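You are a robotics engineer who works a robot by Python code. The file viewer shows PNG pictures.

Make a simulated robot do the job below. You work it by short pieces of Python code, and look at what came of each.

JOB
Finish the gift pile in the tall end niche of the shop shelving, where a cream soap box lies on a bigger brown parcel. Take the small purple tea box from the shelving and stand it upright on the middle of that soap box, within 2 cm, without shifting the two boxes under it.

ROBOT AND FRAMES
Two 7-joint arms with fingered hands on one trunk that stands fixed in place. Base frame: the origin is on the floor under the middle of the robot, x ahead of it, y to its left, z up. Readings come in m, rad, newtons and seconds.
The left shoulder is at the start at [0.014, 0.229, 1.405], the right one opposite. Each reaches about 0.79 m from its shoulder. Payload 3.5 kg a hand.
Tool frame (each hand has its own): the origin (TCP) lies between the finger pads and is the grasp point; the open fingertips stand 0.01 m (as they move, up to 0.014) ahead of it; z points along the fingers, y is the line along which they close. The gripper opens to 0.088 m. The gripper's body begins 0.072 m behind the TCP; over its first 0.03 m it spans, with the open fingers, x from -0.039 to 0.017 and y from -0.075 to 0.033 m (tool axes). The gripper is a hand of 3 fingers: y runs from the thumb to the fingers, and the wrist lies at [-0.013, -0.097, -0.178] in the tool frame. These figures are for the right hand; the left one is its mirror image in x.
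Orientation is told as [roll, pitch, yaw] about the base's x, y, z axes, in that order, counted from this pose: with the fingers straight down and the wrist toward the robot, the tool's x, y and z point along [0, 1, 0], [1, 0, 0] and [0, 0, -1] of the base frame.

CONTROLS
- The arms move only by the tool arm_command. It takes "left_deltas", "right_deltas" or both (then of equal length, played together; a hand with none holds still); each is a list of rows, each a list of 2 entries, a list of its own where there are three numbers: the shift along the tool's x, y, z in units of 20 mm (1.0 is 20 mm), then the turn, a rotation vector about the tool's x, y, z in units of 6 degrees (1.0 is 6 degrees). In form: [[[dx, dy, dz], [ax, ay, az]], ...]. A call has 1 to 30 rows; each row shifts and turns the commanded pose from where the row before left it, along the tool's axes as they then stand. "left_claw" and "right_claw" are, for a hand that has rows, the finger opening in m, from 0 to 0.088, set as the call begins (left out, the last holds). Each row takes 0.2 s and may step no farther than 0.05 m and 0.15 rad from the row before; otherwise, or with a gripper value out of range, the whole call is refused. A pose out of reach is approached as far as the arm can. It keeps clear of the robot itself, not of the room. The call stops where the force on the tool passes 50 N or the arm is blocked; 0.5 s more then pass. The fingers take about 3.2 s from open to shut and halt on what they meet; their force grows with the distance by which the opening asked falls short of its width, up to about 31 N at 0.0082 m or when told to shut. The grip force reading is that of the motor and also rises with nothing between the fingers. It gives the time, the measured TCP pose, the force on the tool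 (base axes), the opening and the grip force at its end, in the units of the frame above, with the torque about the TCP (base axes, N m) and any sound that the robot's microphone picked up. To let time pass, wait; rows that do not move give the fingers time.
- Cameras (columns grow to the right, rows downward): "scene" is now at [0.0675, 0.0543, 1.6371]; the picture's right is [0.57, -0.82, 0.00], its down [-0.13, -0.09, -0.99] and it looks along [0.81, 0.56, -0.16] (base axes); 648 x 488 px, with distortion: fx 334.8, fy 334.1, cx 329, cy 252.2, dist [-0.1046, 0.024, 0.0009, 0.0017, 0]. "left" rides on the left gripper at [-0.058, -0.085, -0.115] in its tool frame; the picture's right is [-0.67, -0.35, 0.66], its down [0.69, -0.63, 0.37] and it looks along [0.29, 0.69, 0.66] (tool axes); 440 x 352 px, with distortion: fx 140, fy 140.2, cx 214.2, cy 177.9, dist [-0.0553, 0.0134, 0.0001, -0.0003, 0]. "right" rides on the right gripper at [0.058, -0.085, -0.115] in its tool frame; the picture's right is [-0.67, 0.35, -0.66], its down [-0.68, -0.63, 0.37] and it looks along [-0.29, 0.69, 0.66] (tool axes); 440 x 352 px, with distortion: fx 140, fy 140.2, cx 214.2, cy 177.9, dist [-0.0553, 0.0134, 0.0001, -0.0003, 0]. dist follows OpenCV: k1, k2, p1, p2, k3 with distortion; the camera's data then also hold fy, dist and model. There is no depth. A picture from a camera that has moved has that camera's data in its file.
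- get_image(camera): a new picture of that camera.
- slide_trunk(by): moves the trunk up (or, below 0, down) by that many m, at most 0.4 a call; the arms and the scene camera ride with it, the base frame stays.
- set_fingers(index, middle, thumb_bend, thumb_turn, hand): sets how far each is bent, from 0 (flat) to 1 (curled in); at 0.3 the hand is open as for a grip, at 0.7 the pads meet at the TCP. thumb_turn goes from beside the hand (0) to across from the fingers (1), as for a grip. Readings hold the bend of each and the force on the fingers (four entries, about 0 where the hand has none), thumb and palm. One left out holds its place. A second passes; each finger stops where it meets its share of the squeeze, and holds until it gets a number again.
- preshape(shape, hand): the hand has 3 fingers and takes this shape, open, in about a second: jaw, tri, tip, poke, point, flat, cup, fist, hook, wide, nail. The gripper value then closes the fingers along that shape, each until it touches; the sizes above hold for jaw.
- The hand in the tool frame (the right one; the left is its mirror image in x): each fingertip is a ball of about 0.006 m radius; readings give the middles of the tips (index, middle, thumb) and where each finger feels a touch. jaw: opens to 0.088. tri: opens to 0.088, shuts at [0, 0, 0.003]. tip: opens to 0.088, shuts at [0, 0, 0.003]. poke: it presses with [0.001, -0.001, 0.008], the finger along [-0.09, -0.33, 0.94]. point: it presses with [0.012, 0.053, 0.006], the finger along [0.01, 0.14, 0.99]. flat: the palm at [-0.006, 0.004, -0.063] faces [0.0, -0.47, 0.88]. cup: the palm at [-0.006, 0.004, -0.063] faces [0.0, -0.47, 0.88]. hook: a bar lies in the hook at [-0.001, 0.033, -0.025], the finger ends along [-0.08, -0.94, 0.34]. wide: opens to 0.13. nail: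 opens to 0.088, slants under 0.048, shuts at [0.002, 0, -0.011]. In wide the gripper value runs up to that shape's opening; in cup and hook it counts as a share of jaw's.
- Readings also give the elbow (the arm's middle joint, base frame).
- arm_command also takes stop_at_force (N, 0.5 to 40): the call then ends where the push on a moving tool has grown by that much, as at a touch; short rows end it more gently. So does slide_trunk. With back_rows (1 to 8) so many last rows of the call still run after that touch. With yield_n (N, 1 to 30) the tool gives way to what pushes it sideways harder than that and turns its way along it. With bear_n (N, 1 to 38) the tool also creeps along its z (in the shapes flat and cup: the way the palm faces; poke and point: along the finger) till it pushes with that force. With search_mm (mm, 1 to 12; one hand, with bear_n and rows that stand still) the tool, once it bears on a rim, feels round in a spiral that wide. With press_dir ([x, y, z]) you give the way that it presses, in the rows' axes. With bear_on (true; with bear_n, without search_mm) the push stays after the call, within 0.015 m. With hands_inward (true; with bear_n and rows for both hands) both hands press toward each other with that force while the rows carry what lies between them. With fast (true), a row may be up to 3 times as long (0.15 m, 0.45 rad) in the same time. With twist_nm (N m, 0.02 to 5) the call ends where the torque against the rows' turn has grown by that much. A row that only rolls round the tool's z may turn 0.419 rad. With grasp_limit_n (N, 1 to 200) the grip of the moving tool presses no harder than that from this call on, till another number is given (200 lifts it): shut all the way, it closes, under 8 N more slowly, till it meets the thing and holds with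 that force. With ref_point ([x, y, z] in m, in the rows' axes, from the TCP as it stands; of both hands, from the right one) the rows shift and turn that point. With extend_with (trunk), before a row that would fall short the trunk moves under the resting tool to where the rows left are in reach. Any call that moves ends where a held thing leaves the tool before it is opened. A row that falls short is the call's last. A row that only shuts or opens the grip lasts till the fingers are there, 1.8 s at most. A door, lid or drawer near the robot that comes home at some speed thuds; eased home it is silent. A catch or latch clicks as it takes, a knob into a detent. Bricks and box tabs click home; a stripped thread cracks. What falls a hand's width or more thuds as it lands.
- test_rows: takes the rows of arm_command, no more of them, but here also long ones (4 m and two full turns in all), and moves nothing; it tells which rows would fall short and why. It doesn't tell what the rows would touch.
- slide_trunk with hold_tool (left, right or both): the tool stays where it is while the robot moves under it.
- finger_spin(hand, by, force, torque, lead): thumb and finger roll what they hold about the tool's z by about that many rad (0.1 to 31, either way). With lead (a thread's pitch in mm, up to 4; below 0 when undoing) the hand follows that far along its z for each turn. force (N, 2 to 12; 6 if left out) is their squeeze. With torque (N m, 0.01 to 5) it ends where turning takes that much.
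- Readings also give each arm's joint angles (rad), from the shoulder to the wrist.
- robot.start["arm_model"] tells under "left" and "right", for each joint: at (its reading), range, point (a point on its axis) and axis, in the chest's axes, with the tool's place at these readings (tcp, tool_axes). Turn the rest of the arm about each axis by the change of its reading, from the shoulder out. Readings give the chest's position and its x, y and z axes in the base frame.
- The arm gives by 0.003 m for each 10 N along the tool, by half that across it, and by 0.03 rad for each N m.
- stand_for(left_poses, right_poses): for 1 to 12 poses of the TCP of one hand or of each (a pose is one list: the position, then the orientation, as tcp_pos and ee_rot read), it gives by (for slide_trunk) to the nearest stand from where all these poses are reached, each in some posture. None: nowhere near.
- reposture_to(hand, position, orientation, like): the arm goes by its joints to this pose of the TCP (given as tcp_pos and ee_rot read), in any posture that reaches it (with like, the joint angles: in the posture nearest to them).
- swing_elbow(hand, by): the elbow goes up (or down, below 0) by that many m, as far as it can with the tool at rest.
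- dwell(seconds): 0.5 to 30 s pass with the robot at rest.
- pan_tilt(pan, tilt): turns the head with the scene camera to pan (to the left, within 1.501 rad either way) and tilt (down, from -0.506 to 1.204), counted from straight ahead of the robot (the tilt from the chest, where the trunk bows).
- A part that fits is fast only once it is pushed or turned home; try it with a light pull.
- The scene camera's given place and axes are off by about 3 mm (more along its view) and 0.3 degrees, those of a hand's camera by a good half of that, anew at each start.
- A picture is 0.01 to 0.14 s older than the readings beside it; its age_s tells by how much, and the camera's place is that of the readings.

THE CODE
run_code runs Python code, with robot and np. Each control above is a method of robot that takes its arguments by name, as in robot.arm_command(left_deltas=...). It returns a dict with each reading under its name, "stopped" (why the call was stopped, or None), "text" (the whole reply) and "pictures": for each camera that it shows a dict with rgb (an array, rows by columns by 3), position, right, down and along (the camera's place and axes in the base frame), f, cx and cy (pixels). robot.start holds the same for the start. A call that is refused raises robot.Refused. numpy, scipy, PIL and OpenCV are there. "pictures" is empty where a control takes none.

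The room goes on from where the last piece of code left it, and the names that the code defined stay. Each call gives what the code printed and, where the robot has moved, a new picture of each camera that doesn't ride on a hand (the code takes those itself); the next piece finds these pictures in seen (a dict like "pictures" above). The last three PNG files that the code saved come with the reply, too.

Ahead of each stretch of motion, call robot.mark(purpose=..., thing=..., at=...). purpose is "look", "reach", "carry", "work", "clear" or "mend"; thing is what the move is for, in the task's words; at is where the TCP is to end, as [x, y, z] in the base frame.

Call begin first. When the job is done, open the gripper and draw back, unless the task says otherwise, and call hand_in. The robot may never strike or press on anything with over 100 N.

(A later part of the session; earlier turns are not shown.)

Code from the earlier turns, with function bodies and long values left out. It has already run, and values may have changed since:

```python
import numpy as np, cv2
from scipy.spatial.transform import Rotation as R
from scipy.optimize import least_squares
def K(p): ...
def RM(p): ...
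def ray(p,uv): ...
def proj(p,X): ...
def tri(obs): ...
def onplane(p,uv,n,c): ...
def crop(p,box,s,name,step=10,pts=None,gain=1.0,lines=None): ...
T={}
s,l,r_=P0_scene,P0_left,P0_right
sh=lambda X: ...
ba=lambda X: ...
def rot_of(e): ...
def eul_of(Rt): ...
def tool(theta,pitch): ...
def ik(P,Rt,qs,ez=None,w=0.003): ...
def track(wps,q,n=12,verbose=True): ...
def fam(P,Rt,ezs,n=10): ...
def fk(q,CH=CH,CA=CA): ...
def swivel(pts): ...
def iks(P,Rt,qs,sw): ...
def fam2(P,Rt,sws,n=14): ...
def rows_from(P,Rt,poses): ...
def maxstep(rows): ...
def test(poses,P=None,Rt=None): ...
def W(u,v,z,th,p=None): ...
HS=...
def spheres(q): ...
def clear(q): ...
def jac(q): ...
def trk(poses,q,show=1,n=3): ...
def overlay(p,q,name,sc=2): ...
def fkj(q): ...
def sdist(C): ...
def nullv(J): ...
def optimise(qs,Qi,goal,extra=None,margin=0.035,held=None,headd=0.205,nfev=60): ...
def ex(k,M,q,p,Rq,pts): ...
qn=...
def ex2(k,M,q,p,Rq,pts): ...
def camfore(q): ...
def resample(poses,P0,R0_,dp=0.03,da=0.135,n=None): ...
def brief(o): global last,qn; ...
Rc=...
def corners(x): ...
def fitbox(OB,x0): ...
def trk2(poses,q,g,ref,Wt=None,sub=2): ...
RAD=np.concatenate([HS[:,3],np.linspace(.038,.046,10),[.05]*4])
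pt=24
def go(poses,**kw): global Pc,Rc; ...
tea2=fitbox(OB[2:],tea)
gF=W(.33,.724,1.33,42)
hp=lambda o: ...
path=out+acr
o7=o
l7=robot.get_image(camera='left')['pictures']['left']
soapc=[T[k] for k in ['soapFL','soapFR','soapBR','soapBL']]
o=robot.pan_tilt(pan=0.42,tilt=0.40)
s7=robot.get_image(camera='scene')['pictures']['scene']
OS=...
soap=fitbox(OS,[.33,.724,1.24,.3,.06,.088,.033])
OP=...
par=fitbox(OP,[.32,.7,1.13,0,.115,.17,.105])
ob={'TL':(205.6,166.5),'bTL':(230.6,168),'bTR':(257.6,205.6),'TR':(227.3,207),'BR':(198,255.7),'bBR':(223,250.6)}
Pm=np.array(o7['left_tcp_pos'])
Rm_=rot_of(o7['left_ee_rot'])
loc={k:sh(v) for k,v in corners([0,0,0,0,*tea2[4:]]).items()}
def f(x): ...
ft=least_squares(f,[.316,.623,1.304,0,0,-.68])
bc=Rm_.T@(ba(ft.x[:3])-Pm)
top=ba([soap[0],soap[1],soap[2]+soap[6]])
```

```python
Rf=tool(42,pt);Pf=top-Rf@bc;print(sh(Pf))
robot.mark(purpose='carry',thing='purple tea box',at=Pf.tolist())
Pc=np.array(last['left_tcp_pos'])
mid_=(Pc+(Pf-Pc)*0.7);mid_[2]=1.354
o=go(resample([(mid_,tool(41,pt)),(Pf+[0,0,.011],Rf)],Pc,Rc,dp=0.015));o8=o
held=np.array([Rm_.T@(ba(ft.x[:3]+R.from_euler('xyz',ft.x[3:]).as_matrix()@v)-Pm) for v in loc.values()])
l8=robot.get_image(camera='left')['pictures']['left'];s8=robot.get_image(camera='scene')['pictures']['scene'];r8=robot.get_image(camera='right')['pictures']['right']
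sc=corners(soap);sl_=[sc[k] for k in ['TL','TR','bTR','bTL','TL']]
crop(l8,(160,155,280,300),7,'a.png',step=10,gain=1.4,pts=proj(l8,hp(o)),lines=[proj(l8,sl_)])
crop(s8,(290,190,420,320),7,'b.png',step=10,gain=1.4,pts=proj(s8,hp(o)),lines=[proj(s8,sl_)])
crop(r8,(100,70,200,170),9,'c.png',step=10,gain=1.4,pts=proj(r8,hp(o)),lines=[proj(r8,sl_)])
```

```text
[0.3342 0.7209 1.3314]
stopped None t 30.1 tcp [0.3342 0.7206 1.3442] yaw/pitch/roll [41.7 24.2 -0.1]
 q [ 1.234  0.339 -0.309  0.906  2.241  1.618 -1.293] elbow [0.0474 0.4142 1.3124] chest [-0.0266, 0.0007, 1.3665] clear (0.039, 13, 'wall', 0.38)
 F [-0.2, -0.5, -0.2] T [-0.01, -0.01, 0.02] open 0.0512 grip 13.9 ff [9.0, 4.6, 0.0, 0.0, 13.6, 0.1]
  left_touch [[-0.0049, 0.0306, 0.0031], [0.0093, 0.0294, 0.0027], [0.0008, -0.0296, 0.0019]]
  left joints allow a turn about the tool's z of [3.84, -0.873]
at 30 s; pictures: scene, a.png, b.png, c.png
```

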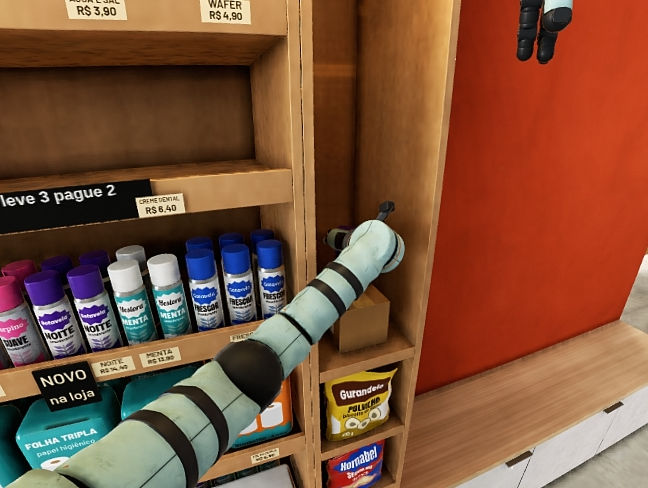

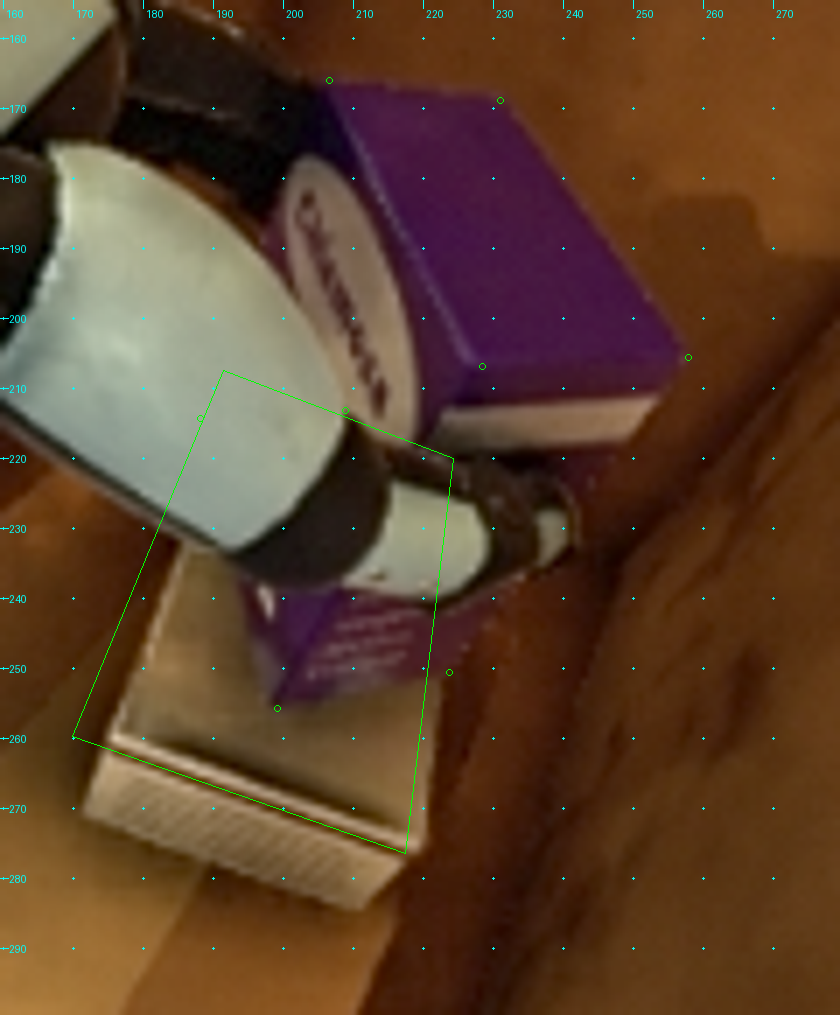

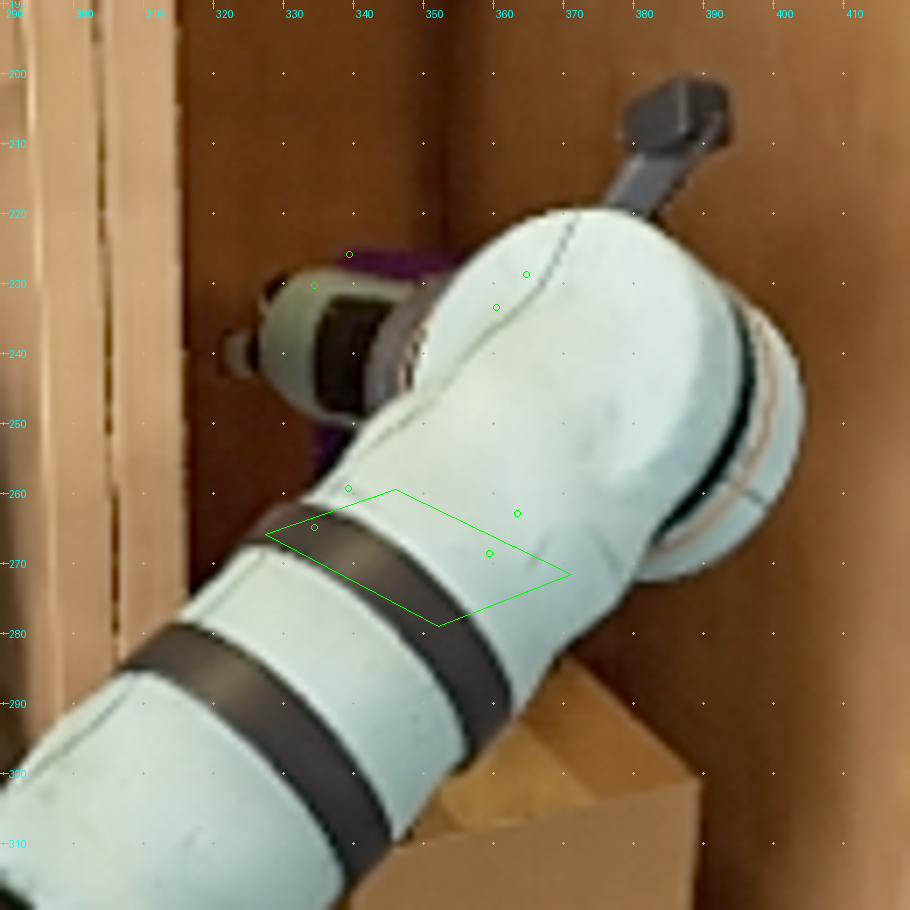

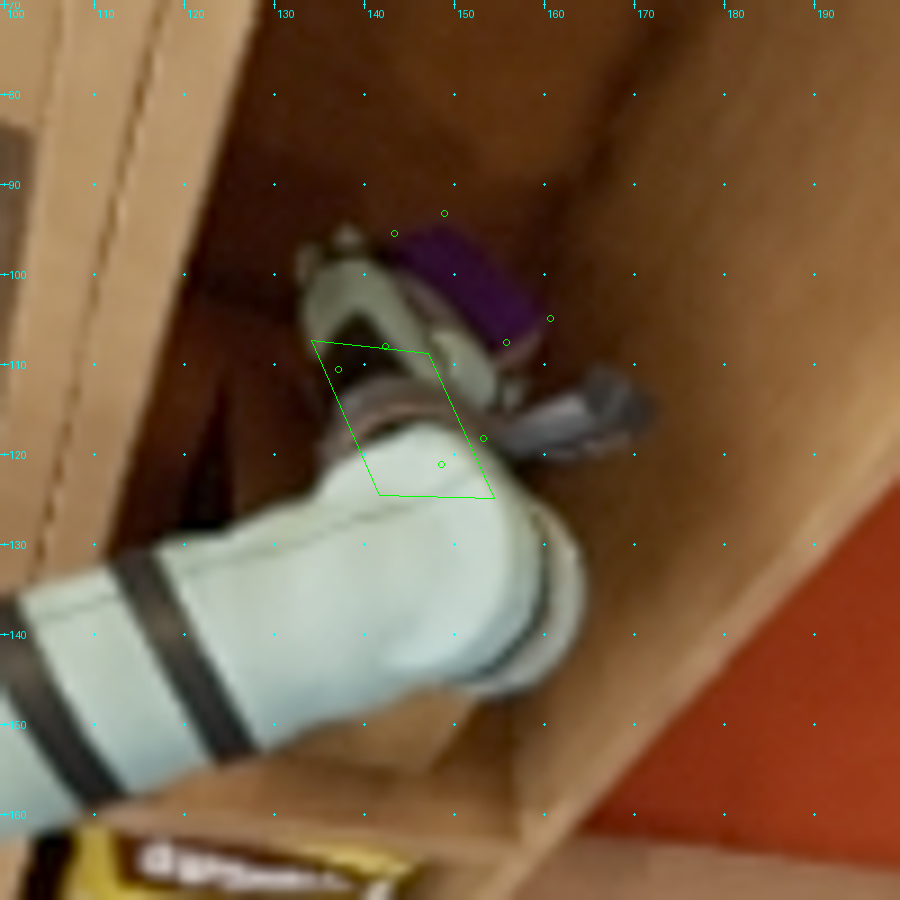

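```python
OS.append((l8,{'TL':(175.3,259.6),'TR':(220.3,275.6),'BL':(171.3,270.6),'BR':(211,284.7)}))
soap=fitbox(OS,soap)
top=ba([soap[0],soap[1],soap[2]+soap[6]]);Rm8=rot_of(o8['left_ee_rot']);Pf=top-Rm8@bc;print(sh(top),sh(Pf),sh(o8['left_tcp_pos']))
print(o8['left_fingertips'],o8['left_bend'])
```

```text
[0.3354 0.7322 1.2341 0.2942 0.0575 0.0898 0.0321] yaw 16.858300867516473 res [ 0.8  1.1  0.5  0.9  0.   0.7  0.  -0.6  0.4  0.9  0.2  0.6  1.3  0.4
  0.5  0.1  0.6  0.4  1.  -0.8  0.3 -0.4  0.7 -1.1  1.1 -0.7 -0.1 -0.3
 -0.2 -0.2 -0.6 -0.4 -0.7 -0.4 -0.1 -0.3]
[0.3354 0.7322 1.2663] [0.3376 0.7275 1.3272] [0.3342 0.7206 1.3442]
[[-0.0046, 0.0332, 0.0037], [0.009, 0.0343, 0.0022], [-0.0008, -0.0328, 0.0024]] [0.45, 0.45, 0.5, 0.99]
at 30 s; pictures: none, as the robot has not moved
```

```python
robot.mark(purpose='carry',thing='purple tea box',at=Pf.tolist())
Pc=np.array(o8['left_tcp_pos'])
d=Pf-Pc;d[2]=0
ps=[(Pc+d*0.5-[0,0,.003],Rf),(Pc+d*0.9-[0,0,.006],Rf),(Pc+d-[0,0,.009],Rf),(Pc+d-[0,0,.0115],Rf)]+[(Pc+d-[0,0,z],Rf) for z in np.arange(.013,.0265,.001)]
o=go(ps,stop_at_force=2.0);o9=o
l9=robot.get_image(camera='left')['pictures']['left']
sc=corners(soap);sl_=[sc[k] for k in ['TL','TR','bTR','bTL','TL']]
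crop(l9,(160,155,280,300),7,'a.png',step=10,gain=1.4,pts=proj(l9,hp(o)),lines=[proj(l9,sl_)])
```

```text
stopped stopped in row 14 (left hand): the force on the tool changed by as much as was asked; the commanded pose now lies on the row's line, as far along as the tool got t 33.5 tcp [0.3365 0.7266 1.3242] yaw/pitch/roll [41.7 24.1 -0. ]
 q [ 1.225  0.318 -0.302  0.838  2.239  1.541 -1.225] elbow [0.0525 0.4073 1.3088] chest [-0.0272, 0.0007, 1.3665] clear (0.036, 14, 'wall', 0.38)
 F [0.2, -0.4, 1.2] T [0.03, 0.0, 0.01] open 0.0509 grip 13.8 ff [8.8, 4.7, 0.0, 0.1, 13.6, 0.0]
  left_touch [[-0.0045, 0.0294, 0.0027], [0.0092, 0.0305, 0.0029], [-0.0014, -0.0288, 0.0021]]
  left joints allow a turn about the tool's z of [3.665, -0.698]
  stopped in row 14 (left hand) the force on the tool changed by as much as was asked; the commanded pose now lies on the row's line, as far along as the tool got
STOPPED t: 33.5
left_tcp_pos: [0.7488, 0.2836, 1.3242]
left_ee_rot: [-1.151, 0.0, 1.639]
left_wrist_force: [0.2, -0.4, 1.2]
left_torque: [0.03, 0.0, 0.01]
left_opening: 0.0509
left_gripper_force: 13.8
left_shape: jaw
left_bend: [0.46, 0.45, 0.5, 0.99]
left_finger forces: [8.8, 4.7, 0.0, 0.1, 13.6, 0.0]
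left_fingertips: [[-0.0046, 0.0332, 0.0037], [0.009, 0.0343, 0.0022], [-0.0018, -0.0333, 0.002]]
left_touch: [[-0.0045, 0.0294, 0.0027], [0.0092, 0.0305, 0.0029], [-0.0014, -0.0288, 0.0021]]
left_joint angles: [1.225, 0.318, -0.302, 0.838, 2.239, 1.541, -1.225]
left_elbow: [0.3225, 0.2543, 1.3088]
right_tcp_pos: [0.3439, 0.0063, 1.6638]
right_ee_rot: [0.001, 0.003, 0.003]
right_wrist_force: [0.3, 0.2, -1.1]
right_torque: [-0.01, -0.01, -0.02]
right_opening: 0.0877
right_gripper_force: 0.1
right_shape: jaw
right_bend: [0.3, 0.3, 0.3, 0.97]
right_finger forces: [0.0, 0.1, 0.0, 0.0, 0.0, 0.0]
right_fingertips: [[0.0047, 0.0495, 0.0018], [-0.0093, 0.0503, 0.0031], [0.0008, -0.0501, 0.0011]]
right_joint angles: [2.705, 0.641, -1.559, 1.012, -1.881, 2.218, -2.964]
right_elbow: [0.1424, -0.2206, 1.6765]
left joints allow a turn about the tool's z of: [3.665, -0.698]
trunk travel left (down, up): [-0.44, 0.014]
chest position: [-0.0272, 0.0007, 1.3665]
chest axes: [[1.0, 0.0, -0.0031], [0.0, 1.0, -0.0004], [0.0031, 0.0004, 1.0]]
head pan, tilt: [0.421, 0.398]
stopped in row 14 (left hand): the force on the tool changed by as much as was asked; the commanded pose now lies on the row's line, as far along as the tool got
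at 33 s; pictures: scene, a.png
```

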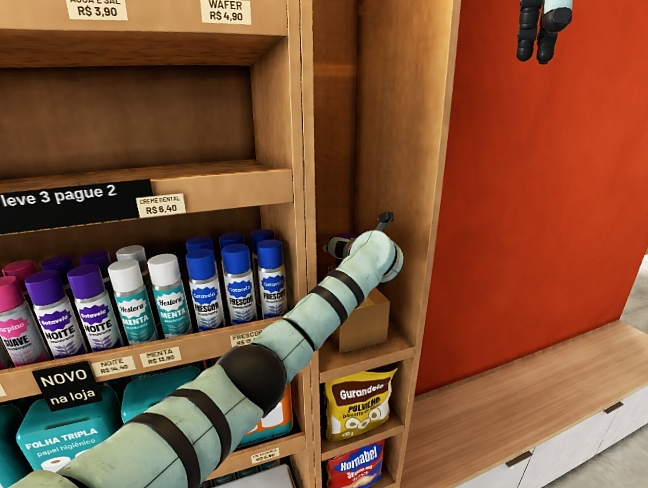

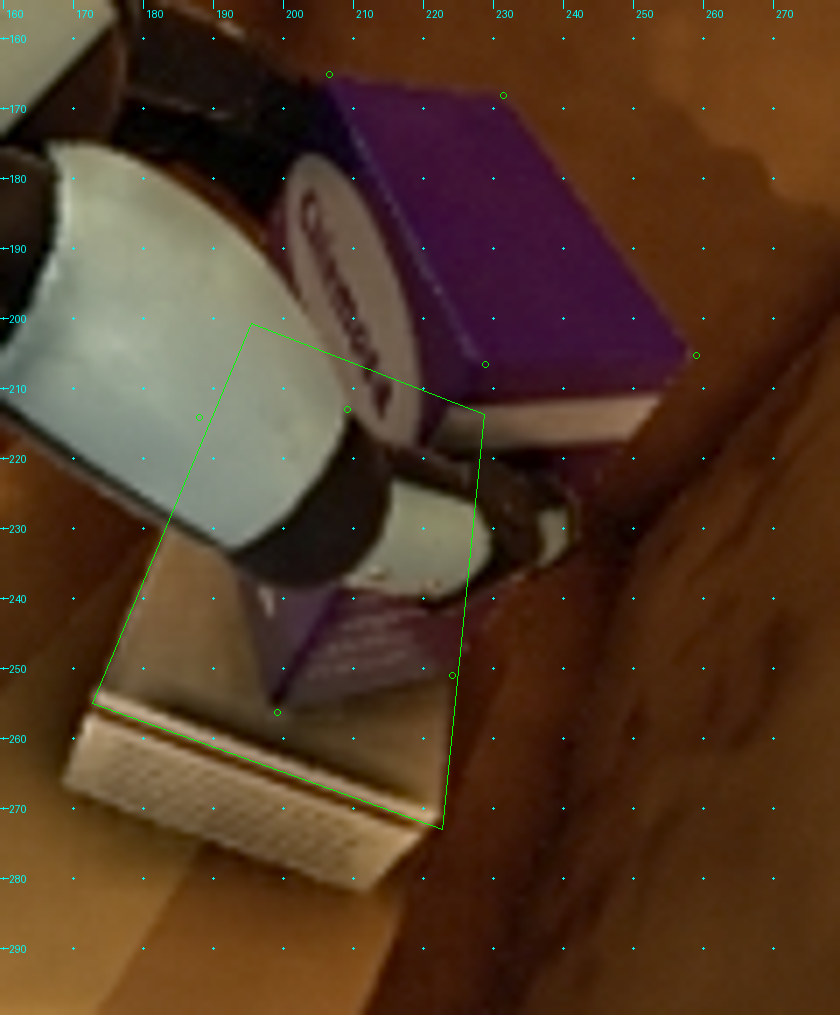

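```python
Pend=ba([.275,.50,1.37])
robot.mark(purpose='clear',thing='purple tea box',at=Pc.tolist())
o=go([(Pc,Rc)]*3,left_claw=0.088);print(o['left_fingertips'])
l10=robot.get_image(camera='left')['pictures']['left']
crop(l10,(160,155,280,300),7,'a.png',step=10,gain=1.4,pts=proj(l10,hp(o9)),lines=[proj(l10,sl_)])
p0=sh(Pc);fdir=np.array([np.sin(np.radians(42)),np.cos(np.radians(42)),0])
back=[(ba(p0-fdir*d+[0,0,dz]),Rc) for d,dz in [(.006,.002),(.017,.005),(.031,.009),(.046,.012)]]
back+=resample([W(.30,.655,1.34,39),W(.297,.59,1.34,35),W(.285,.53,1.325,33),W(.262,.48,1.28,33),W(.245,.455,1.22,35)],*back[-1],dp=0.03)
Q=trk(back,qn,n=1);print(test(back))
tc=sh(hp(o9));cen=tc.mean(0);Rb=R.from_euler('z',-42.6,degrees=True).as_matrix()
for p,Rq in [(Pc,Rc)]+back[:7]:
    C=sh(p+HS[:,:3]@Rq.T);dd=np.abs((C-cen)@Rb)-tea2[4:]/2;print((np.linalg.norm(np.maximum(dd,0),axis=1)-HS[:,3]).round(3)[:8])
overlay(s8,Q[-1],'b.png')
```

```text
stopped None t 35.6 tcp [0.3367 0.7268 1.3239] yaw/pitch/roll [41.7 24.1 -0. ]
 q [ 1.225  0.318 -0.302  0.838  2.239  1.541 -1.223] elbow [0.0525 0.4073 1.3088] chest [-0.0269, 0.0008, 1.3665] clear (0.036, 14, 'wall', 0.38)
 F [-0.6, -0.4, -0.6] T [0.0, 0.0, 0.02] open 0.0859 grip 0.0 ff [0.1, 0.0, 0.0, 0.0, 0.0, 0.0]
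  left_mean force [-0.01, 0.03, 0.16]
  right_mean force [-0.09, 0.15, 0.06]
  left joints allow a turn about the tool's z of [3.665, -0.698]
[[-0.0046, 0.0486, 0.0015], [0.0091, 0.0499, 0.0026], [-0.001, -0.0501, 0.0008]]
0 [0.332 0.722 1.326] [ 1.21  0.32 -0.3   0.87  2.24  1.56 -1.24] 0.0 el [0.05 0.41 1.3 ] (0.036, 14, 'wall', 0.381)
1 [0.325 0.714 1.329] [ 1.18  0.34 -0.31  0.97  2.22  1.64 -1.29] 0.0 el [0.04 0.41 1.29] (0.037, 13, 'wall', 0.384)
2 [0.316 0.704 1.333] [ 1.14  0.36 -0.32  1.08  2.2   1.72 -1.35] 0.0 el [0.03 0.42 1.28] (0.037, 9, 'wall', 0.387)
3 [0.306 0.692 1.336] [ 1.1   0.38 -0.32  1.19  2.18  1.8  -1.41] 0.0 el [0.02 0.42 1.27] (0.029, 9, 'wall', 0.389)
4 [0.301 0.665 1.34 ] [ 1.08  0.37 -0.36  1.29  2.07  1.98 -1.48] 0.0 el [0.02 0.42 1.27] (0.026, 3, 'wall', 0.39)
5 [0.299 0.638 1.34 ] [ 1.07  0.36 -0.4   1.37  1.96  2.14 -1.56] 0.0 el [0.02 0.41 1.26] (0.025, 3, 'wall', 0.39)
6 [0.298 0.61  1.34 ] [ 1.07  0.33 -0.44  1.42  1.82  2.31 -1.65] 0.0 el [0.03 0.4  1.26] (0.026, 2, 'wall', 0.39)
7 [0.296 0.583 1.34 ] [ 1.05  0.28 -0.44  1.48  1.64  2.46 -1.78] 0.0 el [0.04 0.39 1.25] (0.024, 2, 'wall', 0.389)
8 [0.292 0.555 1.334] [ 1.    0.19 -0.41  1.55  1.44  2.55 -1.91] 0.0 el [0.04 0.37 1.23] (0.025, 1, 'wall', 0.39)
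9 [0.285 0.53  1.325] [ 0.94  0.09 -0.37  1.61  1.27  2.58 -1.99] 0.0 el [0.05 0.35 1.21] (0.031, 1, 'wall', 0.39)
10 [0.276 0.508 1.311] [ 0.86  0.03 -0.37  1.69  1.17  2.58 -2.03] 0.0 el [0.05 0.33 1.19] (0.038, 0, 'wall', 0.392)
11 [0.267 0.489 1.292] [ 0.78 -0.01 -0.4   1.75  1.1   2.58 -2.04] 0.0 el [0.04 0.31 1.17] (0.05, 0, 'wall', 0.394)
12 [0.259 0.474 1.271] [ 0.7  -0.02 -0.45  1.8   1.07  2.58 -2.02] 0.0 el [0.02 0.3  1.15] (0.061, 0, 'wall', 0.397)
13 [0.251 0.463 1.247] [ 0.63 -0.   -0.51  1.84  1.06  2.59 -1.98] 0.0 el [0.01 0.29 1.14] (0.07, 0, 'wall', 0.4)
14 [0.245 0.455 1.22 ] [ 0.58  0.04 -0.58  1.86  1.08  2.6  -1.92] 0.0 el [-0.01  0.29  1.13] (0.077, 0, 'wall', 0.403)
every row is in reach
[ 0.001 -0.004  0.003  0.021  0.017  0.012  0.019  0.038]
[ 0.001 -0.     0.009  0.027  0.017  0.014  0.024  0.044]
[0.001 0.008 0.02  0.038 0.017 0.021 0.035 0.055]
[0.009 0.021 0.034 0.052 0.022 0.033 0.049 0.069]
[0.022 0.035 0.049 0.068 0.032 0.046 0.064 0.085]
[0.044 0.059 0.074 0.091 0.058 0.072 0.089 0.108]
[0.067 0.082 0.097 0.113 0.084 0.099 0.115 0.132]
[0.089 0.104 0.118 0.135 0.111 0.125 0.14  0.156]
at 36 s; pictures: scene, a.png, b.png
```

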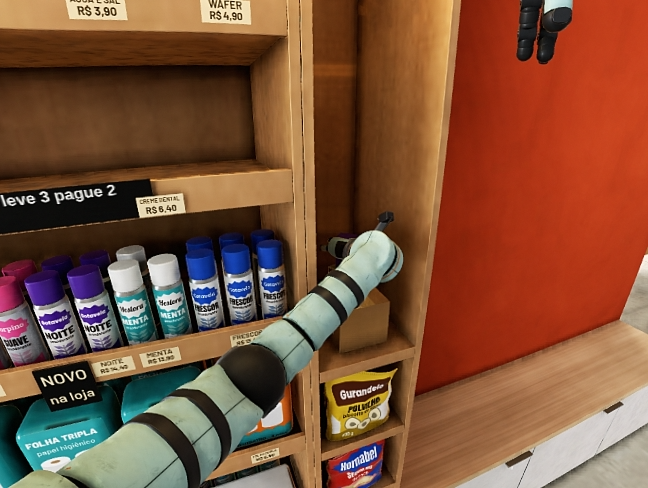

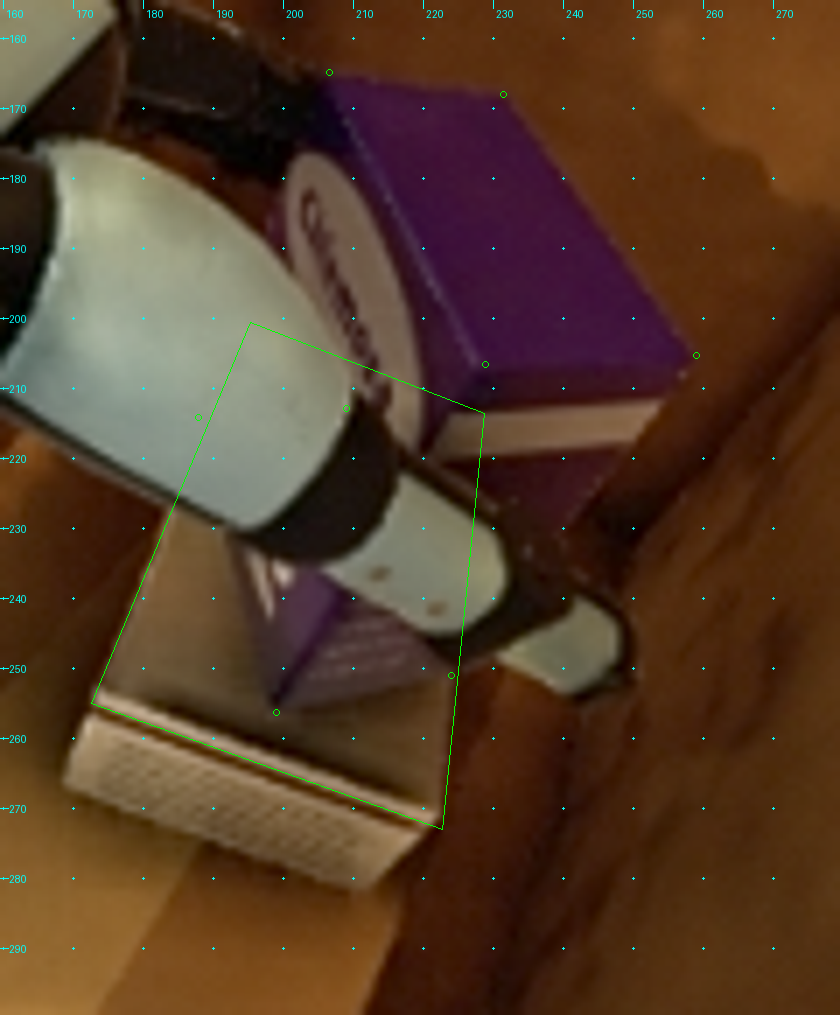

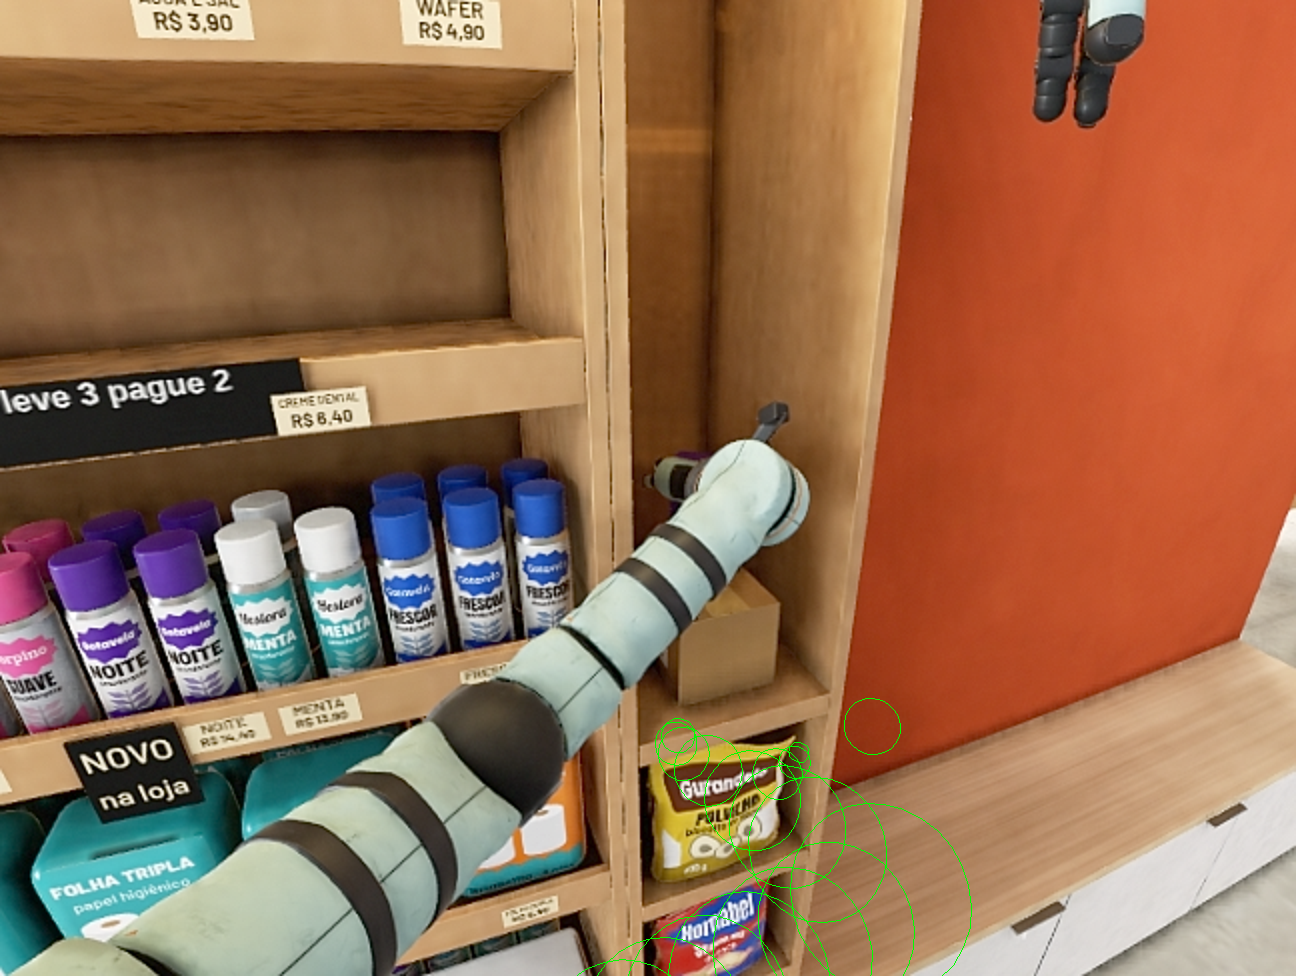

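```python
back=back[:4]+resample([W(.303,.655,1.338,39),W(.302,.59,1.335,35),W(.292,.53,1.32,32),W(.272,.485,1.295,30)],*back[3],dp=0.03)
tx=test(back);print(tx);trk(back,qn,n=1,show=2)
if tx.startswith('every'):
    robot.mark(purpose='clear',thing='purple tea box',at=back[-1][0].tolist())
    o=go(back)
l11=robot.get_image(camera='left')['pictures']['left'];s11=robot.get_image(camera='scene')['pictures']['scene'];r11=robot.get_image(camera='right')['pictures']['right']
pc_=corners(par)
c=proj(l11,[top])[0].astype(int)
crop(l11,(c[0]-50,c[1]-45,c[0]+45,c[1]+60),10,'a.png',step=10,gain=1.5)
crop(s11,(305,220,405,360),7,'b.png',step=10,gain=1.5,pts=proj(s11,soapc+[T[k] for k in ['soapFLb','parFL','parFR','parFLb','parFRb']]))
crop(r11,(100,80,190,170),10,'c.png',step=10,gain=1.4,pts=proj(r11,soapc+[T[k] for k in ['soapFLb','parFL','parFR','parFLb','parFRb']]))
```

```text
every row is in reach
1 [0.325 0.714 1.329] [ 1.18  0.34 -0.31  0.97  2.22  1.64 -1.29] 0.0 el [0.04 0.41 1.29] (0.037, 13, 'wall', 0.384)
3 [0.306 0.692 1.336] [ 1.1   0.38 -0.32  1.19  2.18  1.8  -1.41] 0.0 el [0.02 0.42 1.27] (0.029, 9, 'wall', 0.389)
5 [0.303 0.637 1.338] [ 1.07  0.35 -0.41  1.35  1.96  2.13 -1.54] 0.0 el [0.03 0.41 1.26] (0.029, 3, 'wall', 0.39)
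7 [0.301 0.583 1.334] [ 1.05  0.27 -0.45  1.45  1.65  2.44 -1.74] 0.0 el [0.04 0.39 1.25] (0.029, 2, 'wall', 0.389)
9 [0.292 0.53  1.32 ] [ 0.95  0.08 -0.38  1.56  1.27  2.58 -1.96] 0.0 el [0.05 0.34 1.21] (0.037, 1, 'wall', 0.389)
11 [0.272 0.485 1.295] [ 0.8  -0.07 -0.37  1.68  1.02  2.57 -2.03] 0.0 el [0.05 0.29 1.17] (0.057, 0, 'wall', 0.391)
stopped None t 38.6 tcp [0.2694 0.4851 1.2934] yaw/pitch/roll [30.5 24.3  0.1]
 q [ 0.815 -0.024 -0.415  1.71   0.967  2.7   -2.129] elbow [0.0483 0.3075 1.1724] chest [-0.0259, -0.001, 1.3661] clear (0.057, 0, 'wall', 0.392)
 F [-0.6, 0.0, -0.3] T [0.0, 0.01, 0.0] open 0.0859 grip 0.2 ff [0.1, 0.1, 0.1, 0.0, 0.0, 0.1]
  left joints allow a turn about the tool's z of [2.793, -0.524]
at 39 s; pictures: scene, a.png, b.png, c.png
```

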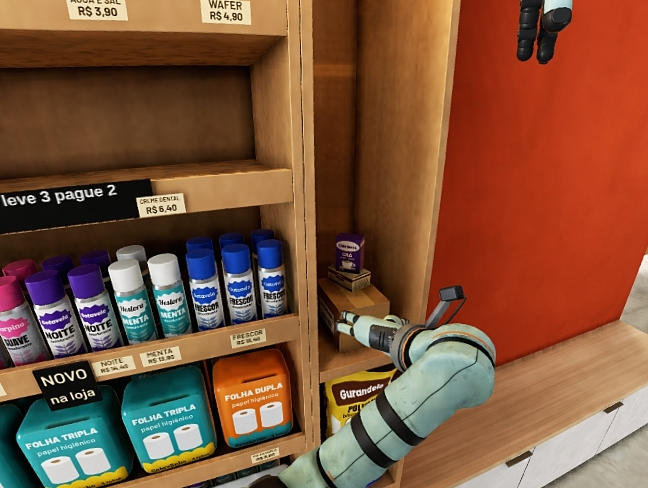

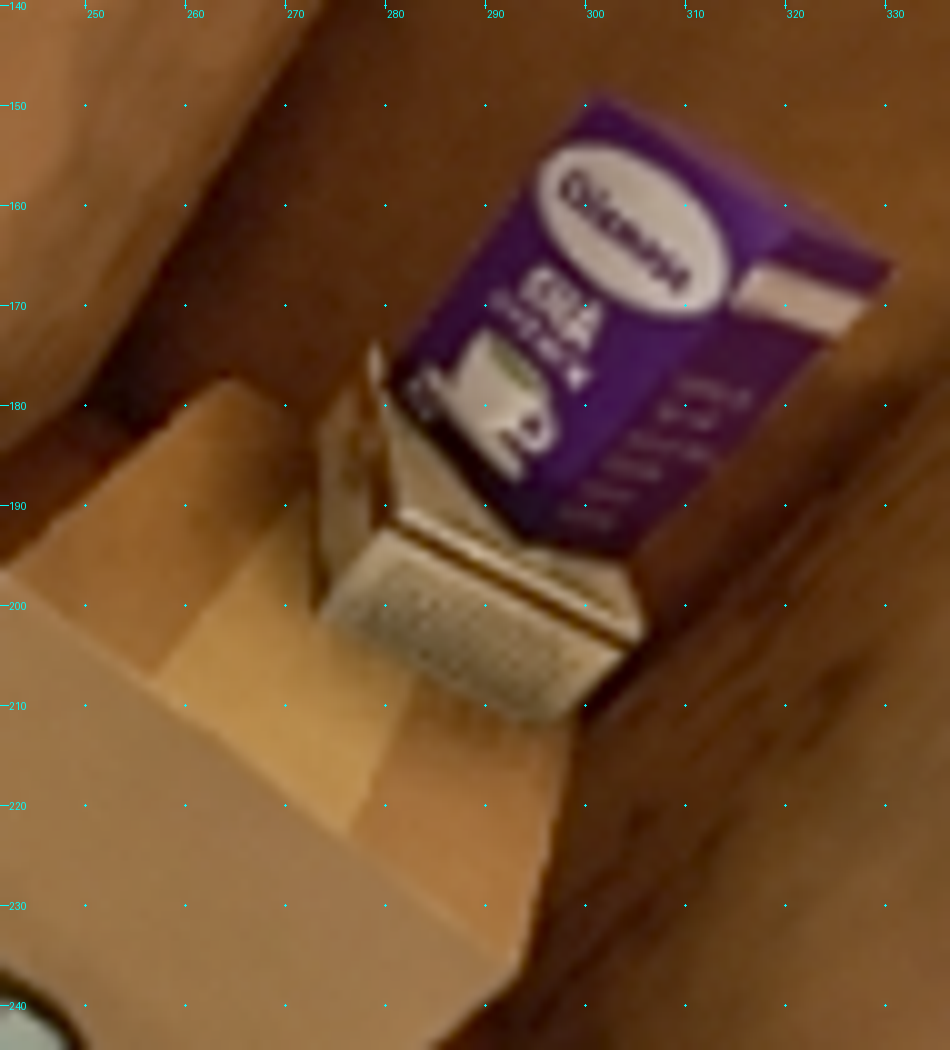

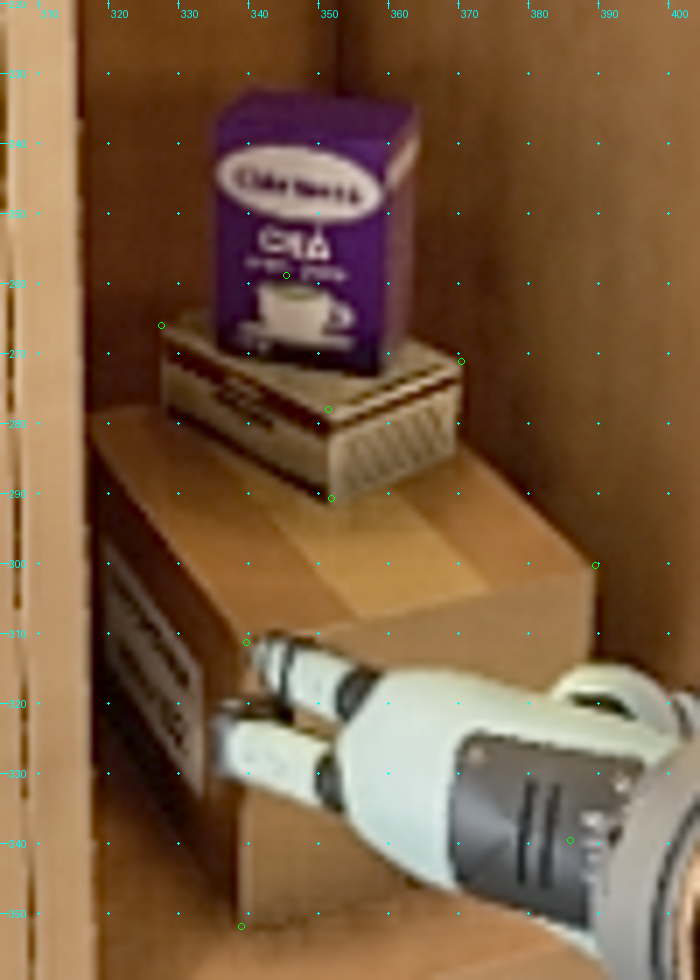

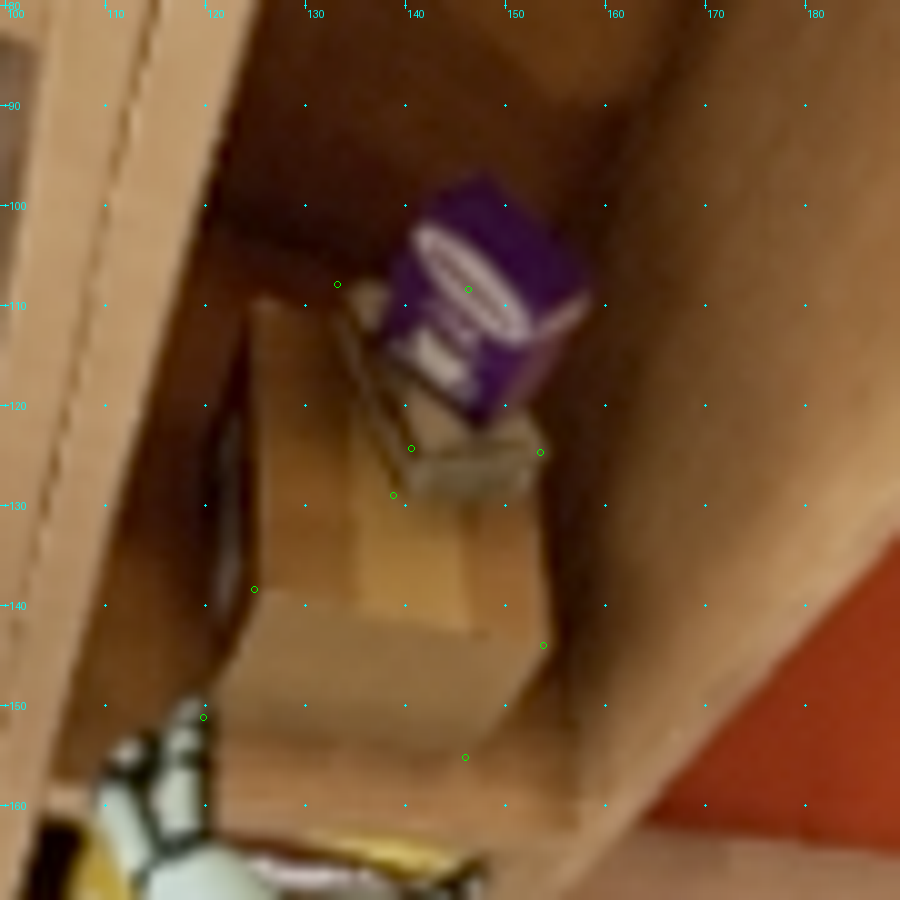

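```python
tf=fitbox([(l11,{'TL':(300.3,148.8),'TR':(321,162.3),'bTR':(331,166),'BL':(280.2,178),'BR':(293.3,193.3),'bBR':(304,195.5)}),(s11,{'TL':(335.2,237),'TR':(359.6,239.7),'bTR':(364.5,234.8),'bTL':(340.3,232.2),'BL':(335.6,270),'BR':(359,273.3)})],[.335,.732,1.266,-.74,.06,.034,.084])
sf=fitbox([(l11,{'TL':(281.2,190.3),'TR':(306.2,203.2),'bTL':(278.7,173.6),'BL':(273.2,201.3),'BR':(296.5,212)}),(s11,{'TL':(351.6,278.5),'TR':(370.4,271.3),'bTL':(327.7,266.3),'BL':(351.7,291.3)})],soap)
print('offset mm',(tf[:2]-sf[:2])*1000,'gap mm',(tf[2]-sf[2]-sf[6])*1000,'soap change mm',(sf[:2]-soap[:2])*1000)
```

```text
[ 0.3351  0.7322  1.2655 -0.7271  0.0575  0.0346  0.0832] yaw -41.660229733865094 res [ 1.2 -0.1 -0.1 -0.3  0.5 -0.2 -0.1 -0.3  0.6  0.   0.3 -0.2  0.1  0.3
  0.3  0.7 -0.7  0.6 -0.2  0.3 -0.5  0.3 -0.4  0.7]
[0.3353 0.7349 1.2304 0.311  0.0588 0.087  0.0331] yaw 17.81846657831602 res [ 0.9 -0.4  0.4 -0.9  0.5  0.1  0.5 -0.9  0.3  0.3  0.2  1.  -0.2  0.8
 -0.3  0.4 -0.3  1.1]
offset mm [-0.1819 -2.7595] gap mm 2.047271381883854 soap change mm [-0.0919  2.7431]
at 39 s; pictures: none, as the robot has not moved
```

Request:
hand_in()

```text
Handed in.
```

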